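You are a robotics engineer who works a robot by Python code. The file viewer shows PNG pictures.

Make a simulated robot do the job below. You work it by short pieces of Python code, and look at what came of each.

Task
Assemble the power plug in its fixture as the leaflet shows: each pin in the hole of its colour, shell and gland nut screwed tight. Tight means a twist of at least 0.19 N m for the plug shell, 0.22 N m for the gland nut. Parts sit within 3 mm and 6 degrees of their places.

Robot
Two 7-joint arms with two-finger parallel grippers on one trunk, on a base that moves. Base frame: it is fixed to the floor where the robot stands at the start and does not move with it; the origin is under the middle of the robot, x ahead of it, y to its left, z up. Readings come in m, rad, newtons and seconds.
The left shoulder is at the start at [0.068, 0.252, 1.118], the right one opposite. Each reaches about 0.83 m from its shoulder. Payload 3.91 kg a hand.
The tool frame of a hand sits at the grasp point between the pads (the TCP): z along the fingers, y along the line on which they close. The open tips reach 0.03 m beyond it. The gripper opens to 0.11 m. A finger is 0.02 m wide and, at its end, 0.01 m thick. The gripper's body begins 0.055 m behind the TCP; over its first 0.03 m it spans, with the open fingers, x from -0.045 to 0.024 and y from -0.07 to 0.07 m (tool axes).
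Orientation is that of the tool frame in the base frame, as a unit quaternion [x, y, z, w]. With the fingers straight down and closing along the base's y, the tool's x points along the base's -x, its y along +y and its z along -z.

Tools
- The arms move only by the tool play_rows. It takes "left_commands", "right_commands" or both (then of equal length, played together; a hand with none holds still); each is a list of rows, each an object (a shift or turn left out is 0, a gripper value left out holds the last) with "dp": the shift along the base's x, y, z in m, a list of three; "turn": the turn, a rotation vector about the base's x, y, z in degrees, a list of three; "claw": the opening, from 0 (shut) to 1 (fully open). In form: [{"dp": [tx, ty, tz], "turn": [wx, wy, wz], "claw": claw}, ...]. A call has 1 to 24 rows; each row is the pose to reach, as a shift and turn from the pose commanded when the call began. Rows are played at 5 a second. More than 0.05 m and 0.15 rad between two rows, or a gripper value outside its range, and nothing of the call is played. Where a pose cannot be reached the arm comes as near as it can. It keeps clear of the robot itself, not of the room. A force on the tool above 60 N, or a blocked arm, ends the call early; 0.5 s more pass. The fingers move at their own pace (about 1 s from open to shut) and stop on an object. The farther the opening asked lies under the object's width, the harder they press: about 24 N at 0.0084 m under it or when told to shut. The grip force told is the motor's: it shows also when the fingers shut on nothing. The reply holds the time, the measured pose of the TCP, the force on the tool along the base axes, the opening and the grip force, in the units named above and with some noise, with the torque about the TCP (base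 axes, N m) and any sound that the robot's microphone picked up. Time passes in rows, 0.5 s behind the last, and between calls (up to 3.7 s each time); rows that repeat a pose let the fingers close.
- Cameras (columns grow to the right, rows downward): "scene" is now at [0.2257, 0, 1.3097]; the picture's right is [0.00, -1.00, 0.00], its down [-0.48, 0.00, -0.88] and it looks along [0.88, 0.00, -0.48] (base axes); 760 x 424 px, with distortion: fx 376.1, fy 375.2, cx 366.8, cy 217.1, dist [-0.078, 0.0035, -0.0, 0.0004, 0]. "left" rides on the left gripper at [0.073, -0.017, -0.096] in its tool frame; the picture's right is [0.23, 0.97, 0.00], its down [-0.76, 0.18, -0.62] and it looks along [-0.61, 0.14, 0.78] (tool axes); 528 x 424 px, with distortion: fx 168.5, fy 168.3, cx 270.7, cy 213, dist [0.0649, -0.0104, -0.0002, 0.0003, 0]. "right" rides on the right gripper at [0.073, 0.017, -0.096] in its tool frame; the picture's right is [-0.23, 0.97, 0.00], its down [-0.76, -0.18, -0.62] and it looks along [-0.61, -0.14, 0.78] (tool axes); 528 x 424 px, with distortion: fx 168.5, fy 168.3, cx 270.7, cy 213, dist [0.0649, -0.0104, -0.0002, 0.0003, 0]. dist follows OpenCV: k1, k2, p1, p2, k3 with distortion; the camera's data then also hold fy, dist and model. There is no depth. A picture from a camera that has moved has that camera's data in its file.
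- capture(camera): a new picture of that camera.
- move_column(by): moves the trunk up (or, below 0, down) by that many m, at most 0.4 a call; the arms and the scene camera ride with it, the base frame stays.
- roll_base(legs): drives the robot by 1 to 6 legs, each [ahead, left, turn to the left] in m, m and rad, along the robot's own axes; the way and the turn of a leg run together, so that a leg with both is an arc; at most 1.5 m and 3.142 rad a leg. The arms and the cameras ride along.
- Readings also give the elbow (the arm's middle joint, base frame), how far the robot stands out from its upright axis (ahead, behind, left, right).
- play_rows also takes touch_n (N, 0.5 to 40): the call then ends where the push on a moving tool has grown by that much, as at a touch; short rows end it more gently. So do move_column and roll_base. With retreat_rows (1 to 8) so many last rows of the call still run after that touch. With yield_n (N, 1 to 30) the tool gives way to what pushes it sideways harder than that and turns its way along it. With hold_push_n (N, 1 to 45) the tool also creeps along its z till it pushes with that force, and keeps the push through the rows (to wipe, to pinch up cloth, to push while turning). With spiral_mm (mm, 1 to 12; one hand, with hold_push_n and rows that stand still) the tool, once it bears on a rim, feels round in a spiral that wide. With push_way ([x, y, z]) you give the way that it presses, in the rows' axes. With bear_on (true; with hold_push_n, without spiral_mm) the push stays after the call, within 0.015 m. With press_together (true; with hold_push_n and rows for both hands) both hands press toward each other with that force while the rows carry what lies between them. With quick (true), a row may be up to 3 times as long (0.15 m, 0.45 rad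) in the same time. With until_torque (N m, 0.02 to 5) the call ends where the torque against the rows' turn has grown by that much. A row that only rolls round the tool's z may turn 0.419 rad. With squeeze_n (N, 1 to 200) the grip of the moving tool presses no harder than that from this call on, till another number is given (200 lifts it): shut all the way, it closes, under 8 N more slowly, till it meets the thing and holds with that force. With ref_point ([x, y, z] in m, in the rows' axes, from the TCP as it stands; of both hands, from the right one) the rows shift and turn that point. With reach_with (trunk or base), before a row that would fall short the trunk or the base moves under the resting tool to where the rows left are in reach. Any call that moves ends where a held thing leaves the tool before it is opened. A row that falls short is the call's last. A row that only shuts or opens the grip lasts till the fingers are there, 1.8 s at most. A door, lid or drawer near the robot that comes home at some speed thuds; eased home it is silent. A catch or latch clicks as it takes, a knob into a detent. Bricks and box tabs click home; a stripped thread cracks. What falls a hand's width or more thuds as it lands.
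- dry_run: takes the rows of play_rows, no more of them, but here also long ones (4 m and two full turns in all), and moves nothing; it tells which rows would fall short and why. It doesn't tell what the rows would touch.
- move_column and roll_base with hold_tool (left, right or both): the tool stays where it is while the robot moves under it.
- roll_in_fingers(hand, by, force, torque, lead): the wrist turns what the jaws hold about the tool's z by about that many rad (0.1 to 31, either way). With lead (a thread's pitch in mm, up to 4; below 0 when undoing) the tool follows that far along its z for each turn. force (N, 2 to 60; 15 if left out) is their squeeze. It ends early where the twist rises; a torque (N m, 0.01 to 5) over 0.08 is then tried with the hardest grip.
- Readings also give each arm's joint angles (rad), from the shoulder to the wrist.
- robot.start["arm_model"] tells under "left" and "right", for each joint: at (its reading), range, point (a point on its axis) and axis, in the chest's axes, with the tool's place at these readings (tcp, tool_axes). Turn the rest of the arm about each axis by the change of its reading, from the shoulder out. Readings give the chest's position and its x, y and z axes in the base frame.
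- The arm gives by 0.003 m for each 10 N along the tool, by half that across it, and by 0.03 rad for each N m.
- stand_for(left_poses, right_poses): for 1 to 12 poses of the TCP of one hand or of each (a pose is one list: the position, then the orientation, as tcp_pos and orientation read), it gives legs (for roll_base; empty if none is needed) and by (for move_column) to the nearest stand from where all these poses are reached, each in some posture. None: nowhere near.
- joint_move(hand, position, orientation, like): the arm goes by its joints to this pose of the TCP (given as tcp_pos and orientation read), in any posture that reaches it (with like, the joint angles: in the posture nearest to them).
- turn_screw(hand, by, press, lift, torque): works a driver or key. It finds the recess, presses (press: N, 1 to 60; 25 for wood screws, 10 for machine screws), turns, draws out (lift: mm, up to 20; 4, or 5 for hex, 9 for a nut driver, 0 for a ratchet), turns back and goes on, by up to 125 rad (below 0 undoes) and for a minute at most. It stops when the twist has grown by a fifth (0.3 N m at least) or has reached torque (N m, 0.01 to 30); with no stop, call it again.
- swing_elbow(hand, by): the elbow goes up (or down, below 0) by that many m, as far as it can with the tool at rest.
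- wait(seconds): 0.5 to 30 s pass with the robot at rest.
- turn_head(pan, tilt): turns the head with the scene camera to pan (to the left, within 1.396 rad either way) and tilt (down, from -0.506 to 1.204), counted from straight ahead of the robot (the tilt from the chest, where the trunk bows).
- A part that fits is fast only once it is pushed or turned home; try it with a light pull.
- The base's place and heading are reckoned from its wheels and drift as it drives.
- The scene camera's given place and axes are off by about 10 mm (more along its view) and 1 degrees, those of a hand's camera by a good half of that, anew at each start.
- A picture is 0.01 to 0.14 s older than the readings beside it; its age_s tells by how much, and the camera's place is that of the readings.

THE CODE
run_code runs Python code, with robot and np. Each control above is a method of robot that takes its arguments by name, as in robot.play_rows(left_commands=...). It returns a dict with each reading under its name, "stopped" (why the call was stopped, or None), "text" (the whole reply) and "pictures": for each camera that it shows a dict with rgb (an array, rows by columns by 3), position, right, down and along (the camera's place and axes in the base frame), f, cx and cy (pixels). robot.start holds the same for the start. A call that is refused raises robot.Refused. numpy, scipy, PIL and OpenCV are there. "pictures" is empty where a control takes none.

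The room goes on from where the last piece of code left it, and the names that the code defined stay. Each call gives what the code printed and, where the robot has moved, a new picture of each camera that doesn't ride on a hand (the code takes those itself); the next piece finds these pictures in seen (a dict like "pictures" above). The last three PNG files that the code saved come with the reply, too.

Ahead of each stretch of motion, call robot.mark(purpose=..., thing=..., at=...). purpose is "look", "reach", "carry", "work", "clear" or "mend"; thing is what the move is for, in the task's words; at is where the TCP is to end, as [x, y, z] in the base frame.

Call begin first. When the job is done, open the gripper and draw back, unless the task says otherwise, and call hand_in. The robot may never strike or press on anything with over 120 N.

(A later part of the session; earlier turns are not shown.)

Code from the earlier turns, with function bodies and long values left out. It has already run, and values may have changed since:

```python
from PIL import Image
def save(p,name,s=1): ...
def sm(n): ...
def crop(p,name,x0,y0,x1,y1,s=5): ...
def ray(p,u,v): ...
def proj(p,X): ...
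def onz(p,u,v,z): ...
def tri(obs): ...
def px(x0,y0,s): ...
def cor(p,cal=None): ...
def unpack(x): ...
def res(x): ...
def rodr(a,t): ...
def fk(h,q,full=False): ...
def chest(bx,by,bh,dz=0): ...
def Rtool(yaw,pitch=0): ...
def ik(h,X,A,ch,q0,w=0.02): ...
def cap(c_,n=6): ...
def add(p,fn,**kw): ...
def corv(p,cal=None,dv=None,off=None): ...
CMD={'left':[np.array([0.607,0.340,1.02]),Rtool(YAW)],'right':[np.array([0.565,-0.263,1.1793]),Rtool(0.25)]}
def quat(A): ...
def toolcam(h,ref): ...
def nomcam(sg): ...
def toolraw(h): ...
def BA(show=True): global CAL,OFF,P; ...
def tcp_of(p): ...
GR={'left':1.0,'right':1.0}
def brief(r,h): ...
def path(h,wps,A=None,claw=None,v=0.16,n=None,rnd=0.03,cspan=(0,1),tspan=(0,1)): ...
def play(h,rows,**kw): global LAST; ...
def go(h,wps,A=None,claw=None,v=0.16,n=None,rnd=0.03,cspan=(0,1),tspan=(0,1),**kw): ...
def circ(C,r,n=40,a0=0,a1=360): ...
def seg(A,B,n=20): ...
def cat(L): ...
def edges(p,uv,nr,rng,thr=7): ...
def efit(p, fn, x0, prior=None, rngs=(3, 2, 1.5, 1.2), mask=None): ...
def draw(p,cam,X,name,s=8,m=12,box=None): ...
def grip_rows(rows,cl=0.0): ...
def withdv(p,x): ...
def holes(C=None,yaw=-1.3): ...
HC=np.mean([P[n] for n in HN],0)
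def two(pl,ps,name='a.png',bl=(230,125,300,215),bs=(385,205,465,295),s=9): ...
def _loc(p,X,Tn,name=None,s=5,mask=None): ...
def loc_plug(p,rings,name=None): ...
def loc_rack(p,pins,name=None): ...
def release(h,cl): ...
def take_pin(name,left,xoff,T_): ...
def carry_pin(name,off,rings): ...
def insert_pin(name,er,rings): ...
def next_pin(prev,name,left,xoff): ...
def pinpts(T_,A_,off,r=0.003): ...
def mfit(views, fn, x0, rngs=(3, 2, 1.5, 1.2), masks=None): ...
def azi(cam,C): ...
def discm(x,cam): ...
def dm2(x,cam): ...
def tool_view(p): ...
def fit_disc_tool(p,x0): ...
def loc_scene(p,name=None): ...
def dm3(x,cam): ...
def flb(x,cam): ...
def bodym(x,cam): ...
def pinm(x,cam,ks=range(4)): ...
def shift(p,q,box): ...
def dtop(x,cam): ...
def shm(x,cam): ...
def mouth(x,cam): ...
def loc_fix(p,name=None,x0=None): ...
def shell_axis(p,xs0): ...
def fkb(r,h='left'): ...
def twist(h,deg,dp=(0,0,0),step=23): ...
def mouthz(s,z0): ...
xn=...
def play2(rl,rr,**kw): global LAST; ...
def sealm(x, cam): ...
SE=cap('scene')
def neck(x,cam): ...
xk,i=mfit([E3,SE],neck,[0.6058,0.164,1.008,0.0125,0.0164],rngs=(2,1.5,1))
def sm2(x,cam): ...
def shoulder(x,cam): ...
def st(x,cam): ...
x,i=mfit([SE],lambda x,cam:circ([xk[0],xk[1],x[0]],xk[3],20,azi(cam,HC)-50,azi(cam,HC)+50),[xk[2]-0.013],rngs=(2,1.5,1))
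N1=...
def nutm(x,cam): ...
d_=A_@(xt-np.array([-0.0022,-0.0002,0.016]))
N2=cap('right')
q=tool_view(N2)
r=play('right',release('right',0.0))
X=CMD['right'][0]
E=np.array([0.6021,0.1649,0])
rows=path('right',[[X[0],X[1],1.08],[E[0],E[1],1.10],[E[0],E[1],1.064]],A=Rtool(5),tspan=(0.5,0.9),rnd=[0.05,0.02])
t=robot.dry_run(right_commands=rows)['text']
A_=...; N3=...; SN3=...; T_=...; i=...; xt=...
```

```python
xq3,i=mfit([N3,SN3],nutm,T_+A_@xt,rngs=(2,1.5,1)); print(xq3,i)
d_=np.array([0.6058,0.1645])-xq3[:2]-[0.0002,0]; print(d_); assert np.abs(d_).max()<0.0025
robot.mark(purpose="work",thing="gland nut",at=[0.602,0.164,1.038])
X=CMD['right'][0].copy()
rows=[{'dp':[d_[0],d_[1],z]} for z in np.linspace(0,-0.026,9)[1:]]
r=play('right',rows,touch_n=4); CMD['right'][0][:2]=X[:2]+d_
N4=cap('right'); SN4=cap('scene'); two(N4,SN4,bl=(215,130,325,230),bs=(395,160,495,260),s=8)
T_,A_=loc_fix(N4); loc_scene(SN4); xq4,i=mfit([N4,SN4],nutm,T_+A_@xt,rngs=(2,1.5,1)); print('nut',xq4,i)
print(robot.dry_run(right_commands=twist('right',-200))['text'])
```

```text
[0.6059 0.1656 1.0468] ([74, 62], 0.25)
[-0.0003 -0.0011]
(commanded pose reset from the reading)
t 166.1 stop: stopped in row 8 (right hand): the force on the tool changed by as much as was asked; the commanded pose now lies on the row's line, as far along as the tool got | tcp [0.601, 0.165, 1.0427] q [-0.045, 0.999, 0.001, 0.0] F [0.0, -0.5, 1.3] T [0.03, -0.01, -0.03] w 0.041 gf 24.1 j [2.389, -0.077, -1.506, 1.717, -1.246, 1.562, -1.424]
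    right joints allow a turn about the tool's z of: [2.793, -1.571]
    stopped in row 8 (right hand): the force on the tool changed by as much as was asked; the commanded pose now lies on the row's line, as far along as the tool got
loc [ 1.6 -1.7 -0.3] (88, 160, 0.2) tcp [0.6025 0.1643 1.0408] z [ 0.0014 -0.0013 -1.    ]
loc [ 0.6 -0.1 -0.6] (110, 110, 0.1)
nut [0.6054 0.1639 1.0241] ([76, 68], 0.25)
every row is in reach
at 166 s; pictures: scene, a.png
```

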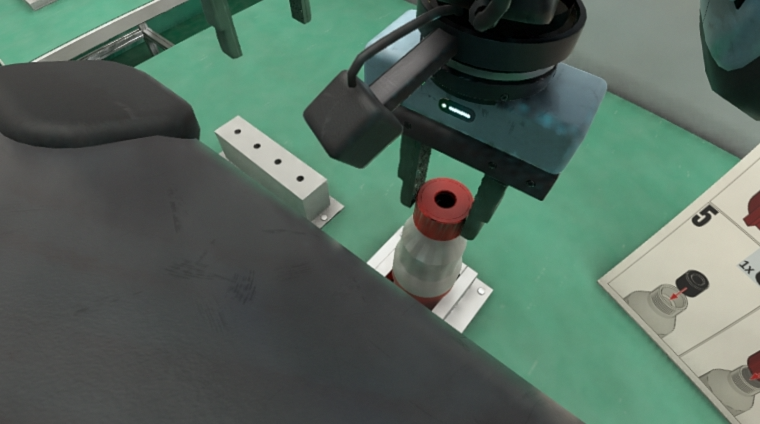

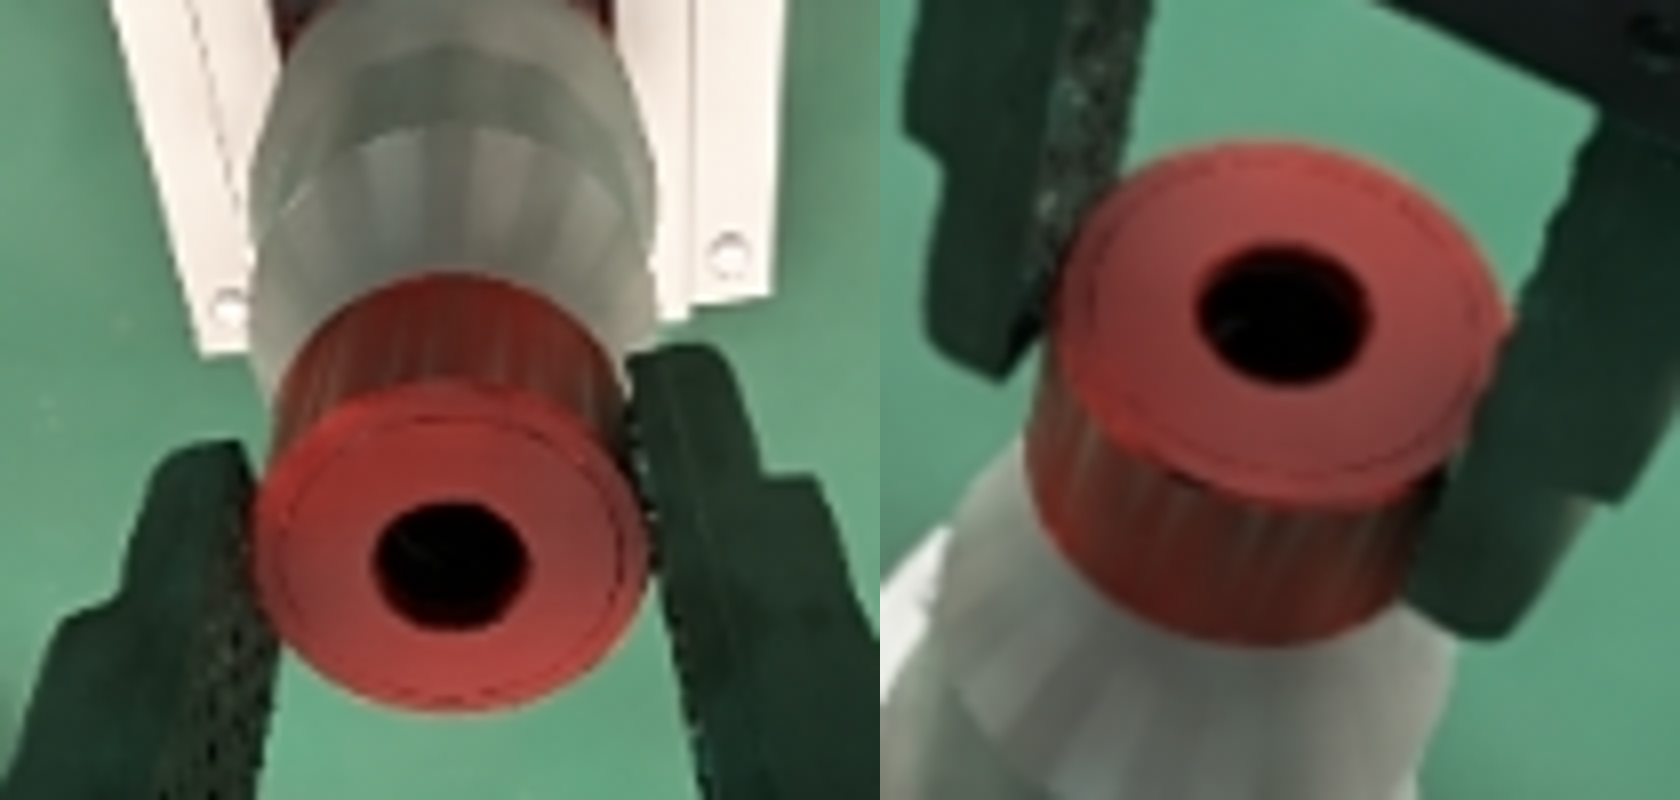

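```python
X=CMD['right'][0].copy()
rows=[{'dp':[0.0002,0.0003,0],'turn':[0,0,-a_]} for a_ in [0,8]+list(range(26,153,18))]
r=play('right',rows,hold_push_n=6,until_torque=0.3); CMD['right'][0][:2]=X[:2]+[0.0002,0.0003]
N5=cap('right'); SN5=cap('scene'); two(N5,SN5,bl=(215,130,325,230),bs=(395,160,495,260),s=8)
T_,A_=loc_fix(N5,x0=np.array([0.004,0.001,0])); x,i=mfit([tool_view(N5)],nutm,xt); print(x,i,T_+A_@x); print(mfit([N5],shoulder,[*xk[:2],0.028],rngs=(1.5,1.2,1)))
```

```text
(commanded pose reset from the reading)
t 168.7 stop: None | tcp [0.6023, 0.166, 1.0411] q [0.959, 0.285, 0.003, 0.0] F [2.5, 0.4, 7.4] T [0.0, -0.08, 0.07] w 0.041 gf 23.8 j [2.656, -0.091, -1.74, 1.716, -1.004, 1.299, 1.101]
    right joints allow a turn about the tool's z of: [0.698, -4.189]
loc [ 5.5 -0.7  1. ] (91, 160, 0.2) tcp [0.6077 0.164  1.0404] z [ 0.0034  0.0008 -1.    ]
[-0.0023 -0.0002  0.0162] ([83], 0.19) [0.6057 0.1629 1.0243]
(array([0.6048, 0.1629, 0.0277]), ([44], 0.18))
at 169 s; pictures: scene, a.png
```

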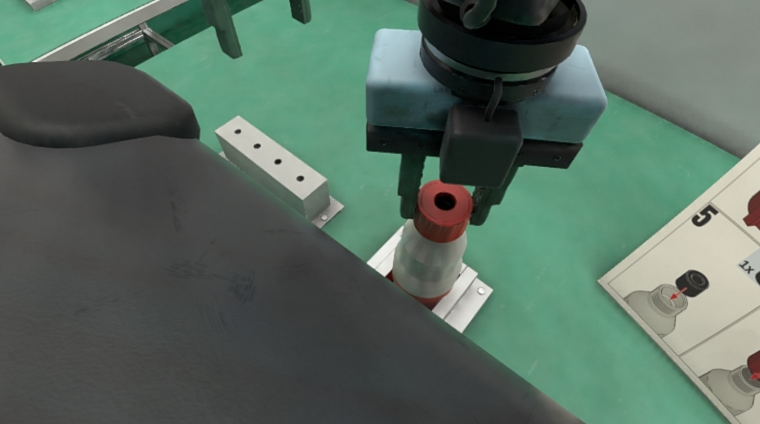

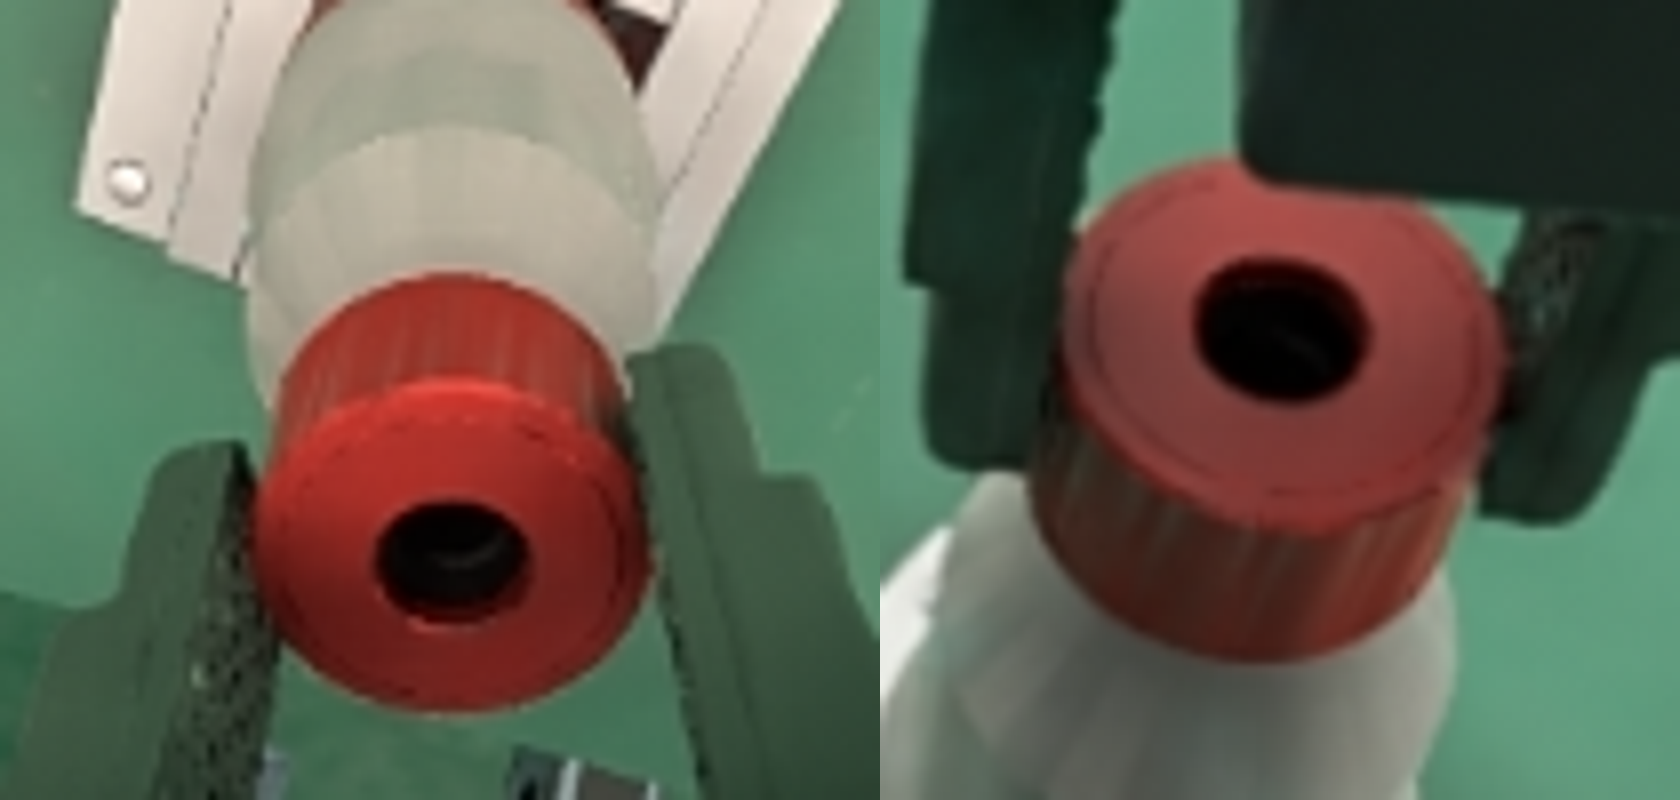

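```python
robot.mark(purpose="work",thing="gland nut",at=[0.602,0.165,1.037])
rows=[{'dp':[0.0003,0,0.0012],'claw':0.46}]+[dict(w,dp=[0.0006,0,0.0012]) for w in twist('right',160)]
play('right',rows)
N6=cap('right'); x,i=mfit([tool_view(N6)],nutm,xt); T_,A_=loc_fix(N6); print(x,i,T_+A_@x)
assert abs(x[0]+0.0023)<0.0015 and abs(x[1])<0.0015
r=robot.roll_in_fingers(hand='right',by=15.7,force=20,torque=0.32,lead=2.5); LAST=r; brief(r,'right')
N7=cap('right'); SN7=cap('scene'); two(N7,SN7,bl=(215,130,325,230),bs=(395,160,495,260),s=8)
```

```text
t 170.8 stop: None | tcp [0.6028, 0.1636, 1.0393] q [-0.116, 0.993, 0.003, 0.0] F [0.2, -0.4, 0.0] T [0.02, 0.02, 0.02] w 0.0509 gf 0.2 j [2.325, -0.077, -1.459, 1.721, -1.302, 1.614, -1.55]
    right joints allow a turn about the tool's z of: [3.491, -1.396]
loc [ 1.4 -0.6  0.8] (90, 160, 0.15) tcp [0.604  0.1633 1.0388] z [ 0.0013  0.0045 -1.    ]
[-0.0006 -0.0001  0.0147] ([78], 0.12) [0.6046 0.1634 1.0241]
Traceback (most recent call last):
  File "code86", line 6, in <module>
    assert abs(x[0]+0.0023)<0.0015 and abs(x[1])<0.0015
           ^^^^^^^^^^^^^^^^^^^^^^^^^^^^^^^^^^^^^^^^^^^^
AssertionError
at 171 s; pictures: scene
```

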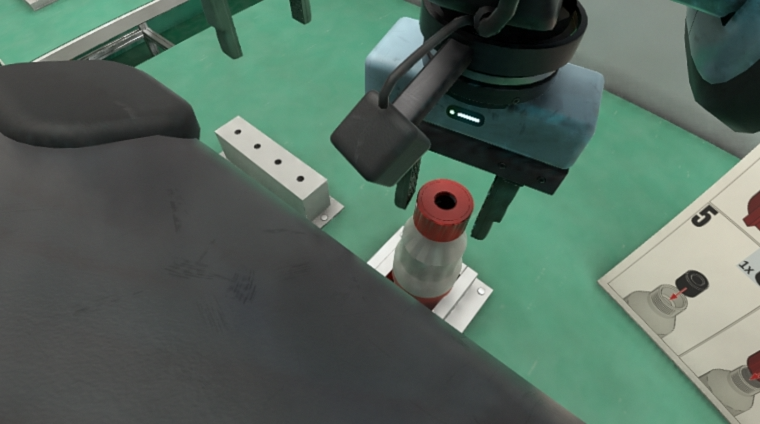

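```python
SN6=cap('scene'); loc_scene(SN6); loc_scene(SN5)
for v,s in((N4,SN4),(N6,SN6)):
    sh,i=mfit([v,s],shoulder,[*xk[:2],0.0278],rngs=(2,1.5,1)); shs,i=mfit([s],shoulder,sh,rngs=(1.5,1.2,1)); shv,i=mfit([v],shoulder,sh,rngs=(1.5,1.2,1))
    n_,i=mfit([v,s],nutm,[*sh[:2],1.024],rngs=(2.5,1.5,1))
    zs=[mfit([u],lambda x,cam:nutm(np.r_[c_[:2],x],cam),[1.024],rngs=(2.5,1.5,1))[0] for u,c_ in((s,shs),(v,shv))]
    print('shoulder',sh,shs,shv,'nut',n_,'coaxial z',zs)
two(N6,SN6,bl=(215,130,325,230),bs=(385,170,495,310),s=7)
```

```text
loc [ 0.7 -0.1 -0.7] (110, 110, 0.12)
loc [ 0.4 -0.1 -0.5] (110, 110, 0.11)
shoulder [0.6061 0.1639 0.0278] [0.6062 0.1639 0.0278] [0.6058 0.164  0.0277] nut [0.6055 0.1639 1.024 ] coaxial z [array([1.023]), array([1.0232])]
shoulder [0.6059 0.1636 0.0278] [0.606  0.1636 0.0278] [0.6058 0.1634 0.0278] nut [0.6048 0.1633 1.0239] coaxial z [array([1.0222]), array([1.0224])]
at 171 s; pictures: a.png
```

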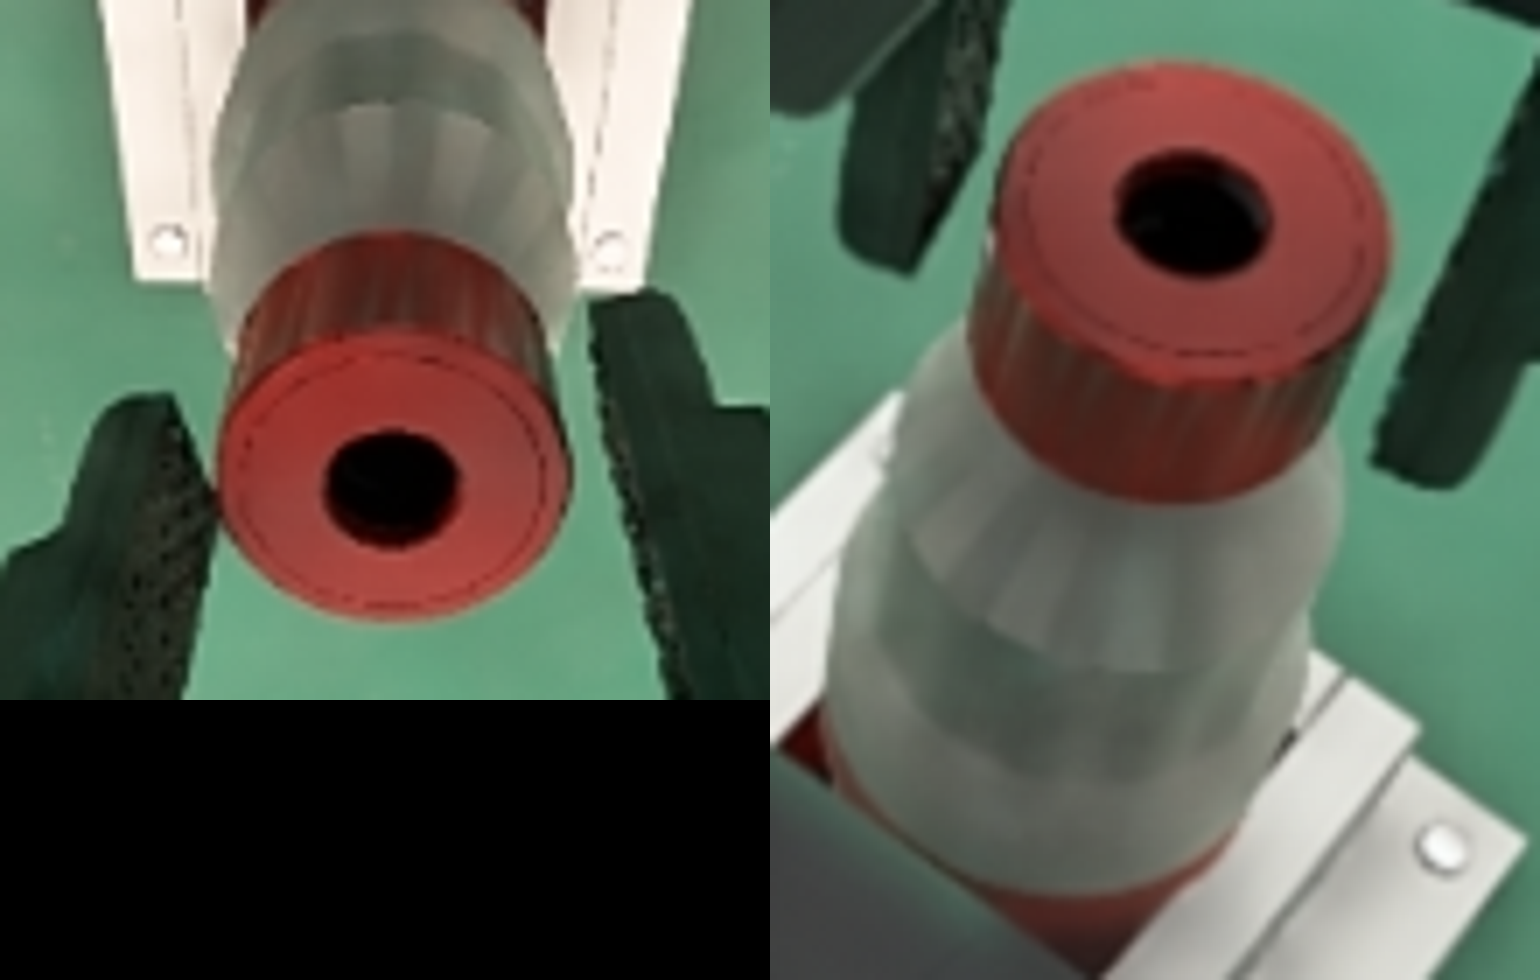

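```python
play('right',[{'dp':[-0.0011,0.0,0.0],'claw':0.0}])
r=robot.roll_in_fingers(hand='right',by=18.8,force=20,torque=0.32,lead=2.0); LAST=r; brief(r,'right')
N7=cap('right'); SN7=cap('scene'); two(N7,SN7,bl=(215,130,325,230),bs=(385,170,495,310),s=7)
```

```text
t 171.9 stop: None | tcp [0.602, 0.1639, 1.0389] q [-0.114, 0.993, 0.002, 0.001] F [0.4, -0.2, -0.2] T [-0.01, 0.04, 0.02] w 0.0401 gf 23.6 j [2.327, -0.077, -1.459, 1.724, -1.302, 1.614, -1.543]
    right joints allow a turn about the tool's z of: [3.491, -1.396]
t 214.2 stop: the twist at the wrist rose to the torque asked for | tcp [0.6024, 0.165, 1.0357] q [-0.26, 0.966, 0.006, -0.001] F [0.5, -0.7, 0.1] T [0.01, 0.0, 0.0] w 0.0612 gf 0.1 j [2.122, -0.11, -1.3, 1.73, -1.468, 1.81, -1.803]
    left_mean force: [-0.15, 0.13, -0.16]
    right_mean force: [-0.06, 0.25, -0.28]
    fingers rolled: 16.424
    strokes: 8
    stopped: the twist at the wrist rose to the torque asked for
at 214 s; pictures: scene, a.png
```

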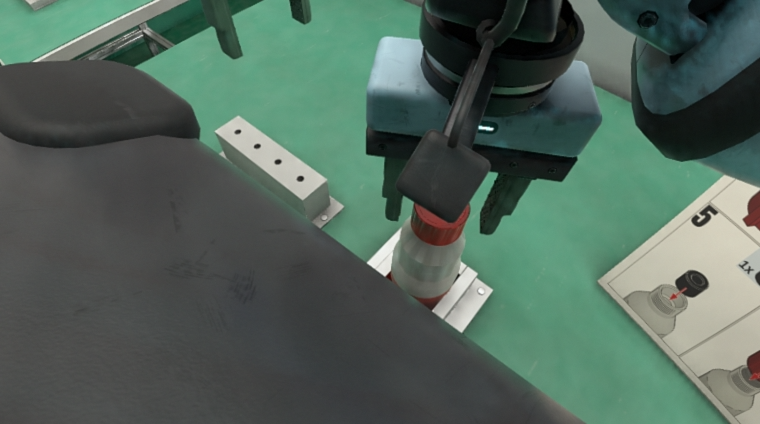

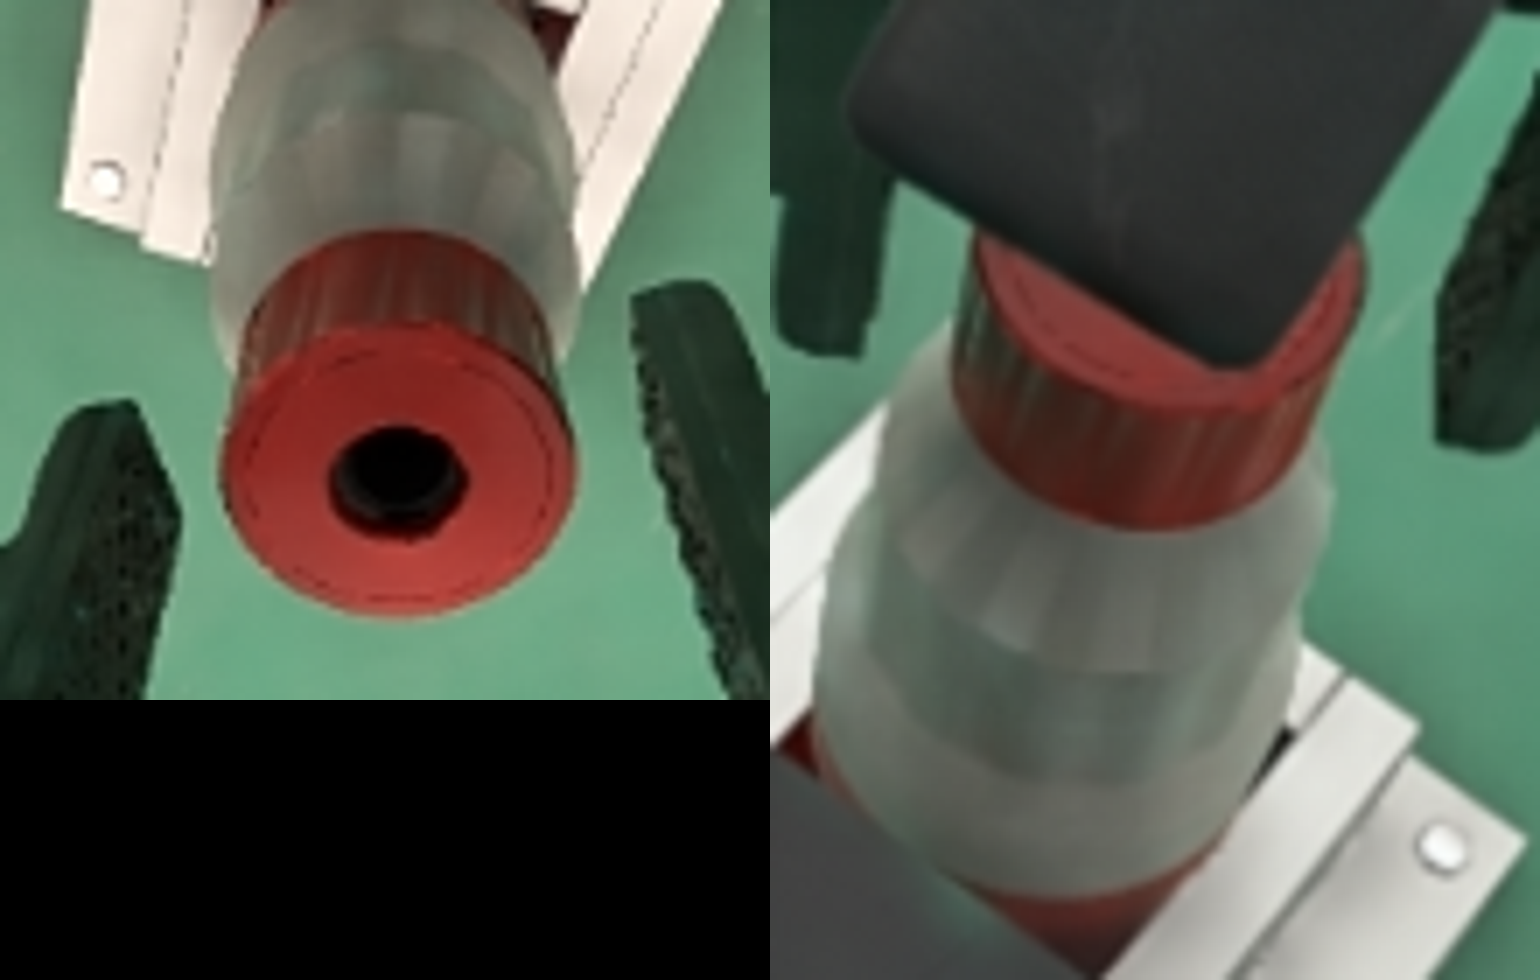

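```python
T_,A_=loc_fix(N7); shv,i=mfit([N7],shoulder,[*xk[:2],0.0278],rngs=(2,1.5,1)); print(shv,'nut top',mfit([N7],lambda x,cam:nutm(np.r_[shv[:2],x],cam),[1.018],rngs=(2.5,1.5,1)))
CMD['right']=[np.array(LAST['right_tcp_pos']),Rtool(30.1)]; GR['right']=0.556
X=CMD['right'][0]
rows=path('right',[[X[0],X[1],1.115],[0.59,-0.12,1.125]],A=Rtool(5),claw=0.9,tspan=(0.2,1),cspan=(0.1,0.8),rnd=0.035)
t=robot.dry_run(right_commands=rows)['text']; print(t)
if 'every row' in t:
    robot.mark(purpose="clear",thing="gland nut",at=[0.59,-0.12,1.125])
    play('right',rows)
    SF=cap('scene'); RF=cap('right'); LF=cap('left'); mouthz(SF,0.911)
    i1=crop(SF,'a.png',360,170,500,335,6); i2=crop(RF,'a.png',400,0,528,165,6)
    im=Image.new('RGB',(i1.width+i2.width,i1.height)); im.paste(i1,(0,0)); im.paste(i2,(i1.width,0)); im.save('a.png')
```

```text
loc [ 1.2 -2.  -0.1] (89, 160, 0.2) tcp [0.6028 0.1629 1.0348] z [-0.0028  0.0108 -0.9999]
[0.6044 0.1644 0.0278] nut top (array([1.0175]), ([81], 0.5))
right hand would fall short: row 7, 8, 9, 10, 11, 12, 13, 14, 15, 16 (row 7: the arm would meet the robot's body; short by 0.007 m and 0.017 rad; another posture of the arm reaches the last pose; with reach_with the robot looks for a place from which the rows are in reach)
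at 214 s; pictures: scene
```

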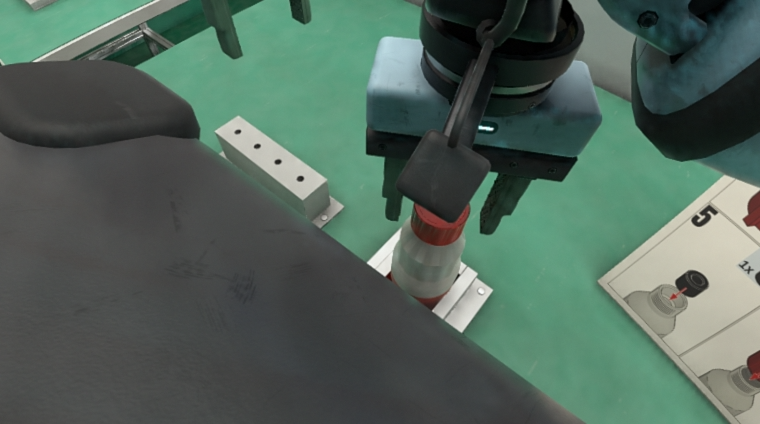

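```python
for wps in ([[X[0]+0.003,X[1],1.09],[0.645,0.03,1.085],[0.61,-0.16,1.07]],[[X[0]+0.003,X[1],1.085],[0.665,0.05,1.08],[0.63,-0.14,1.06]]):
    rows=path('right',wps,A=Rtool(5),claw=0.9,tspan=(0.15,1),cspan=(0.1,0.8),rnd=[0.022,0.06])
    t=robot.dry_run(right_commands=rows)['text']; print(t)
    if 'every row' in t:
        robot.mark(purpose="clear",thing="gland nut",at=wps[-1])
        play('right',rows)
        SF=cap('scene'); RF=cap('right'); mouthz(SF,0.911)
        i1=crop(SF,'a.png',360,170,500,335,6); i2=crop(cap('left'),'a.png',205,185,290,250,9)
        im=Image.new('RGB',(i1.width+i2.width,i1.height)); im.paste(i1,(0,0)); im.paste(i2,(i1.width,0)); im.save('a.png')
        print(mfit([SF],shoulder,[*xk[:2],0.0278],rngs=(2,1.5,1)),mfit([SF],lambda x,cam:nutm(np.r_[x,1.0185],cam),shv[:2]))
        break
```

```text
every row is in reach
t 218.3 stop: None | tcp [0.6079, -0.1604, 1.0707] q [-0.044, 0.999, 0.007, 0.0] F [0.0, 0.5, 0.5] T [-0.03, 0.0, 0.0] w 0.0974 gf 0.1 j [2.281, 0.956, -1.278, 2.32, -1.147, 1.805, -1.789]
    right joints allow a turn about the tool's z of: [4.887, -1.222]
loc [ 0.7 -0.  -0.8] (110, 110, 0.17)
body [0.606  0.1629] ([14], 0.37) mouth z [0.9095] ([28], 0.15)
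(array([0.6047, 0.1645, 0.0278]), ([46], 0.14)) (array([0.6042, 0.1643]), ([84], 0.33))
at 218 s; pictures: scene, a.png
```

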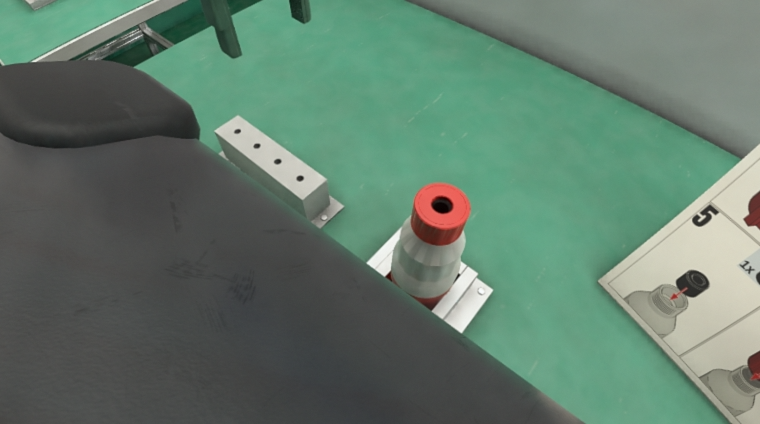

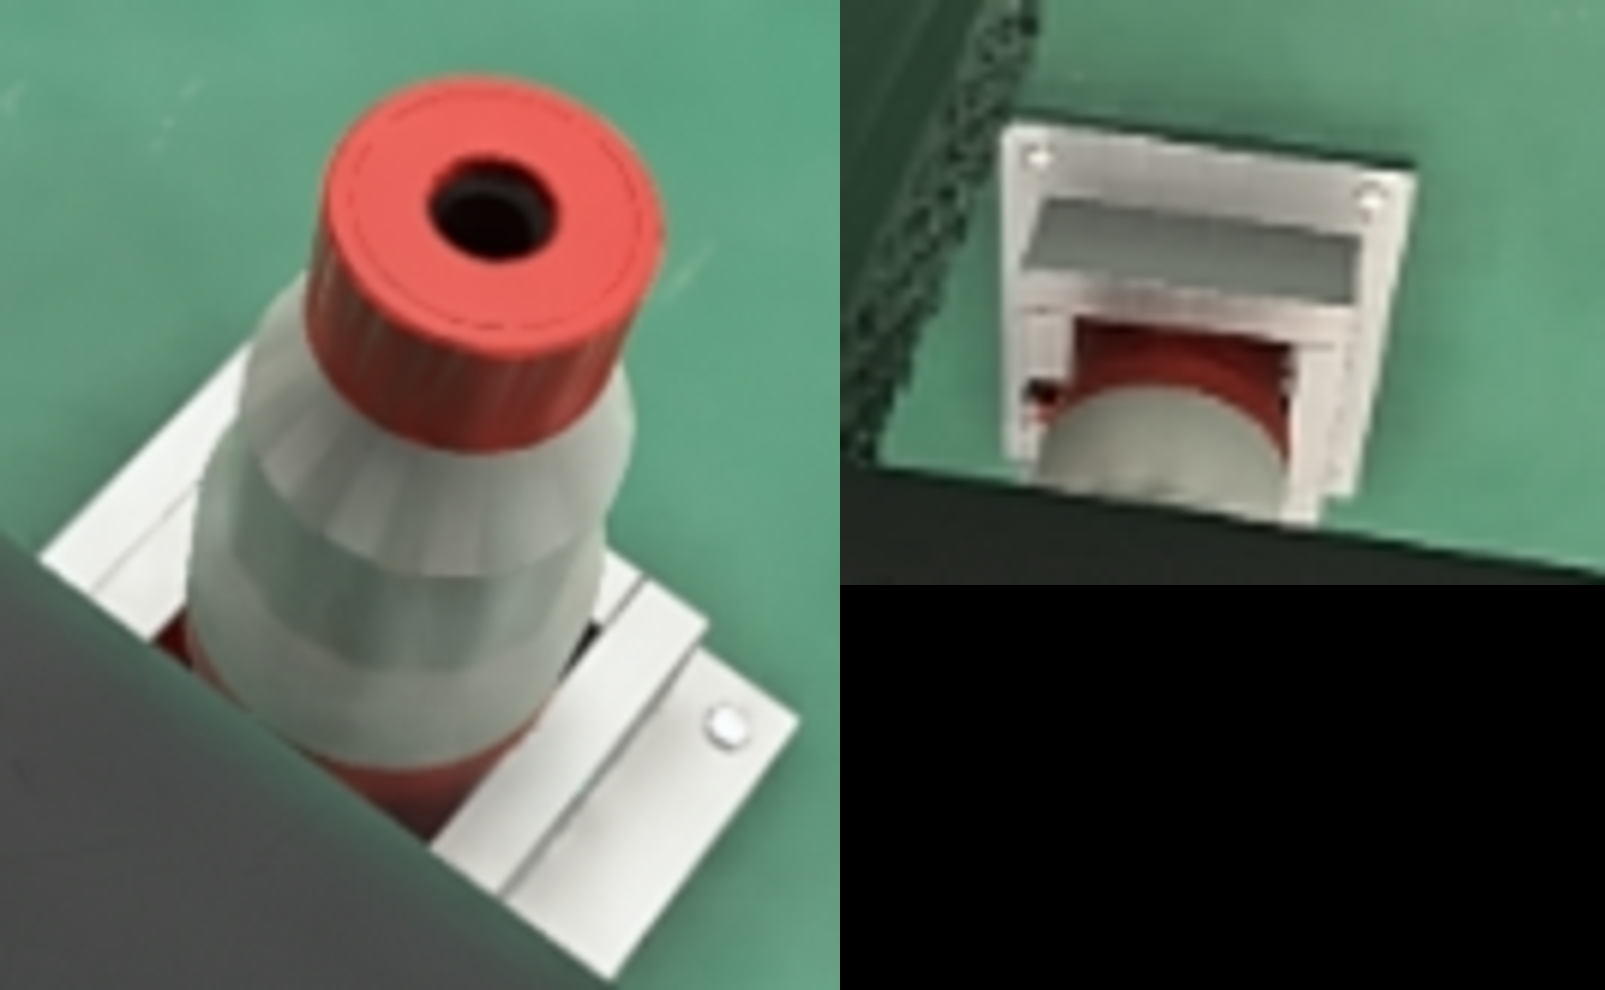

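Request:
hand_in()

```text
Handed in.
```

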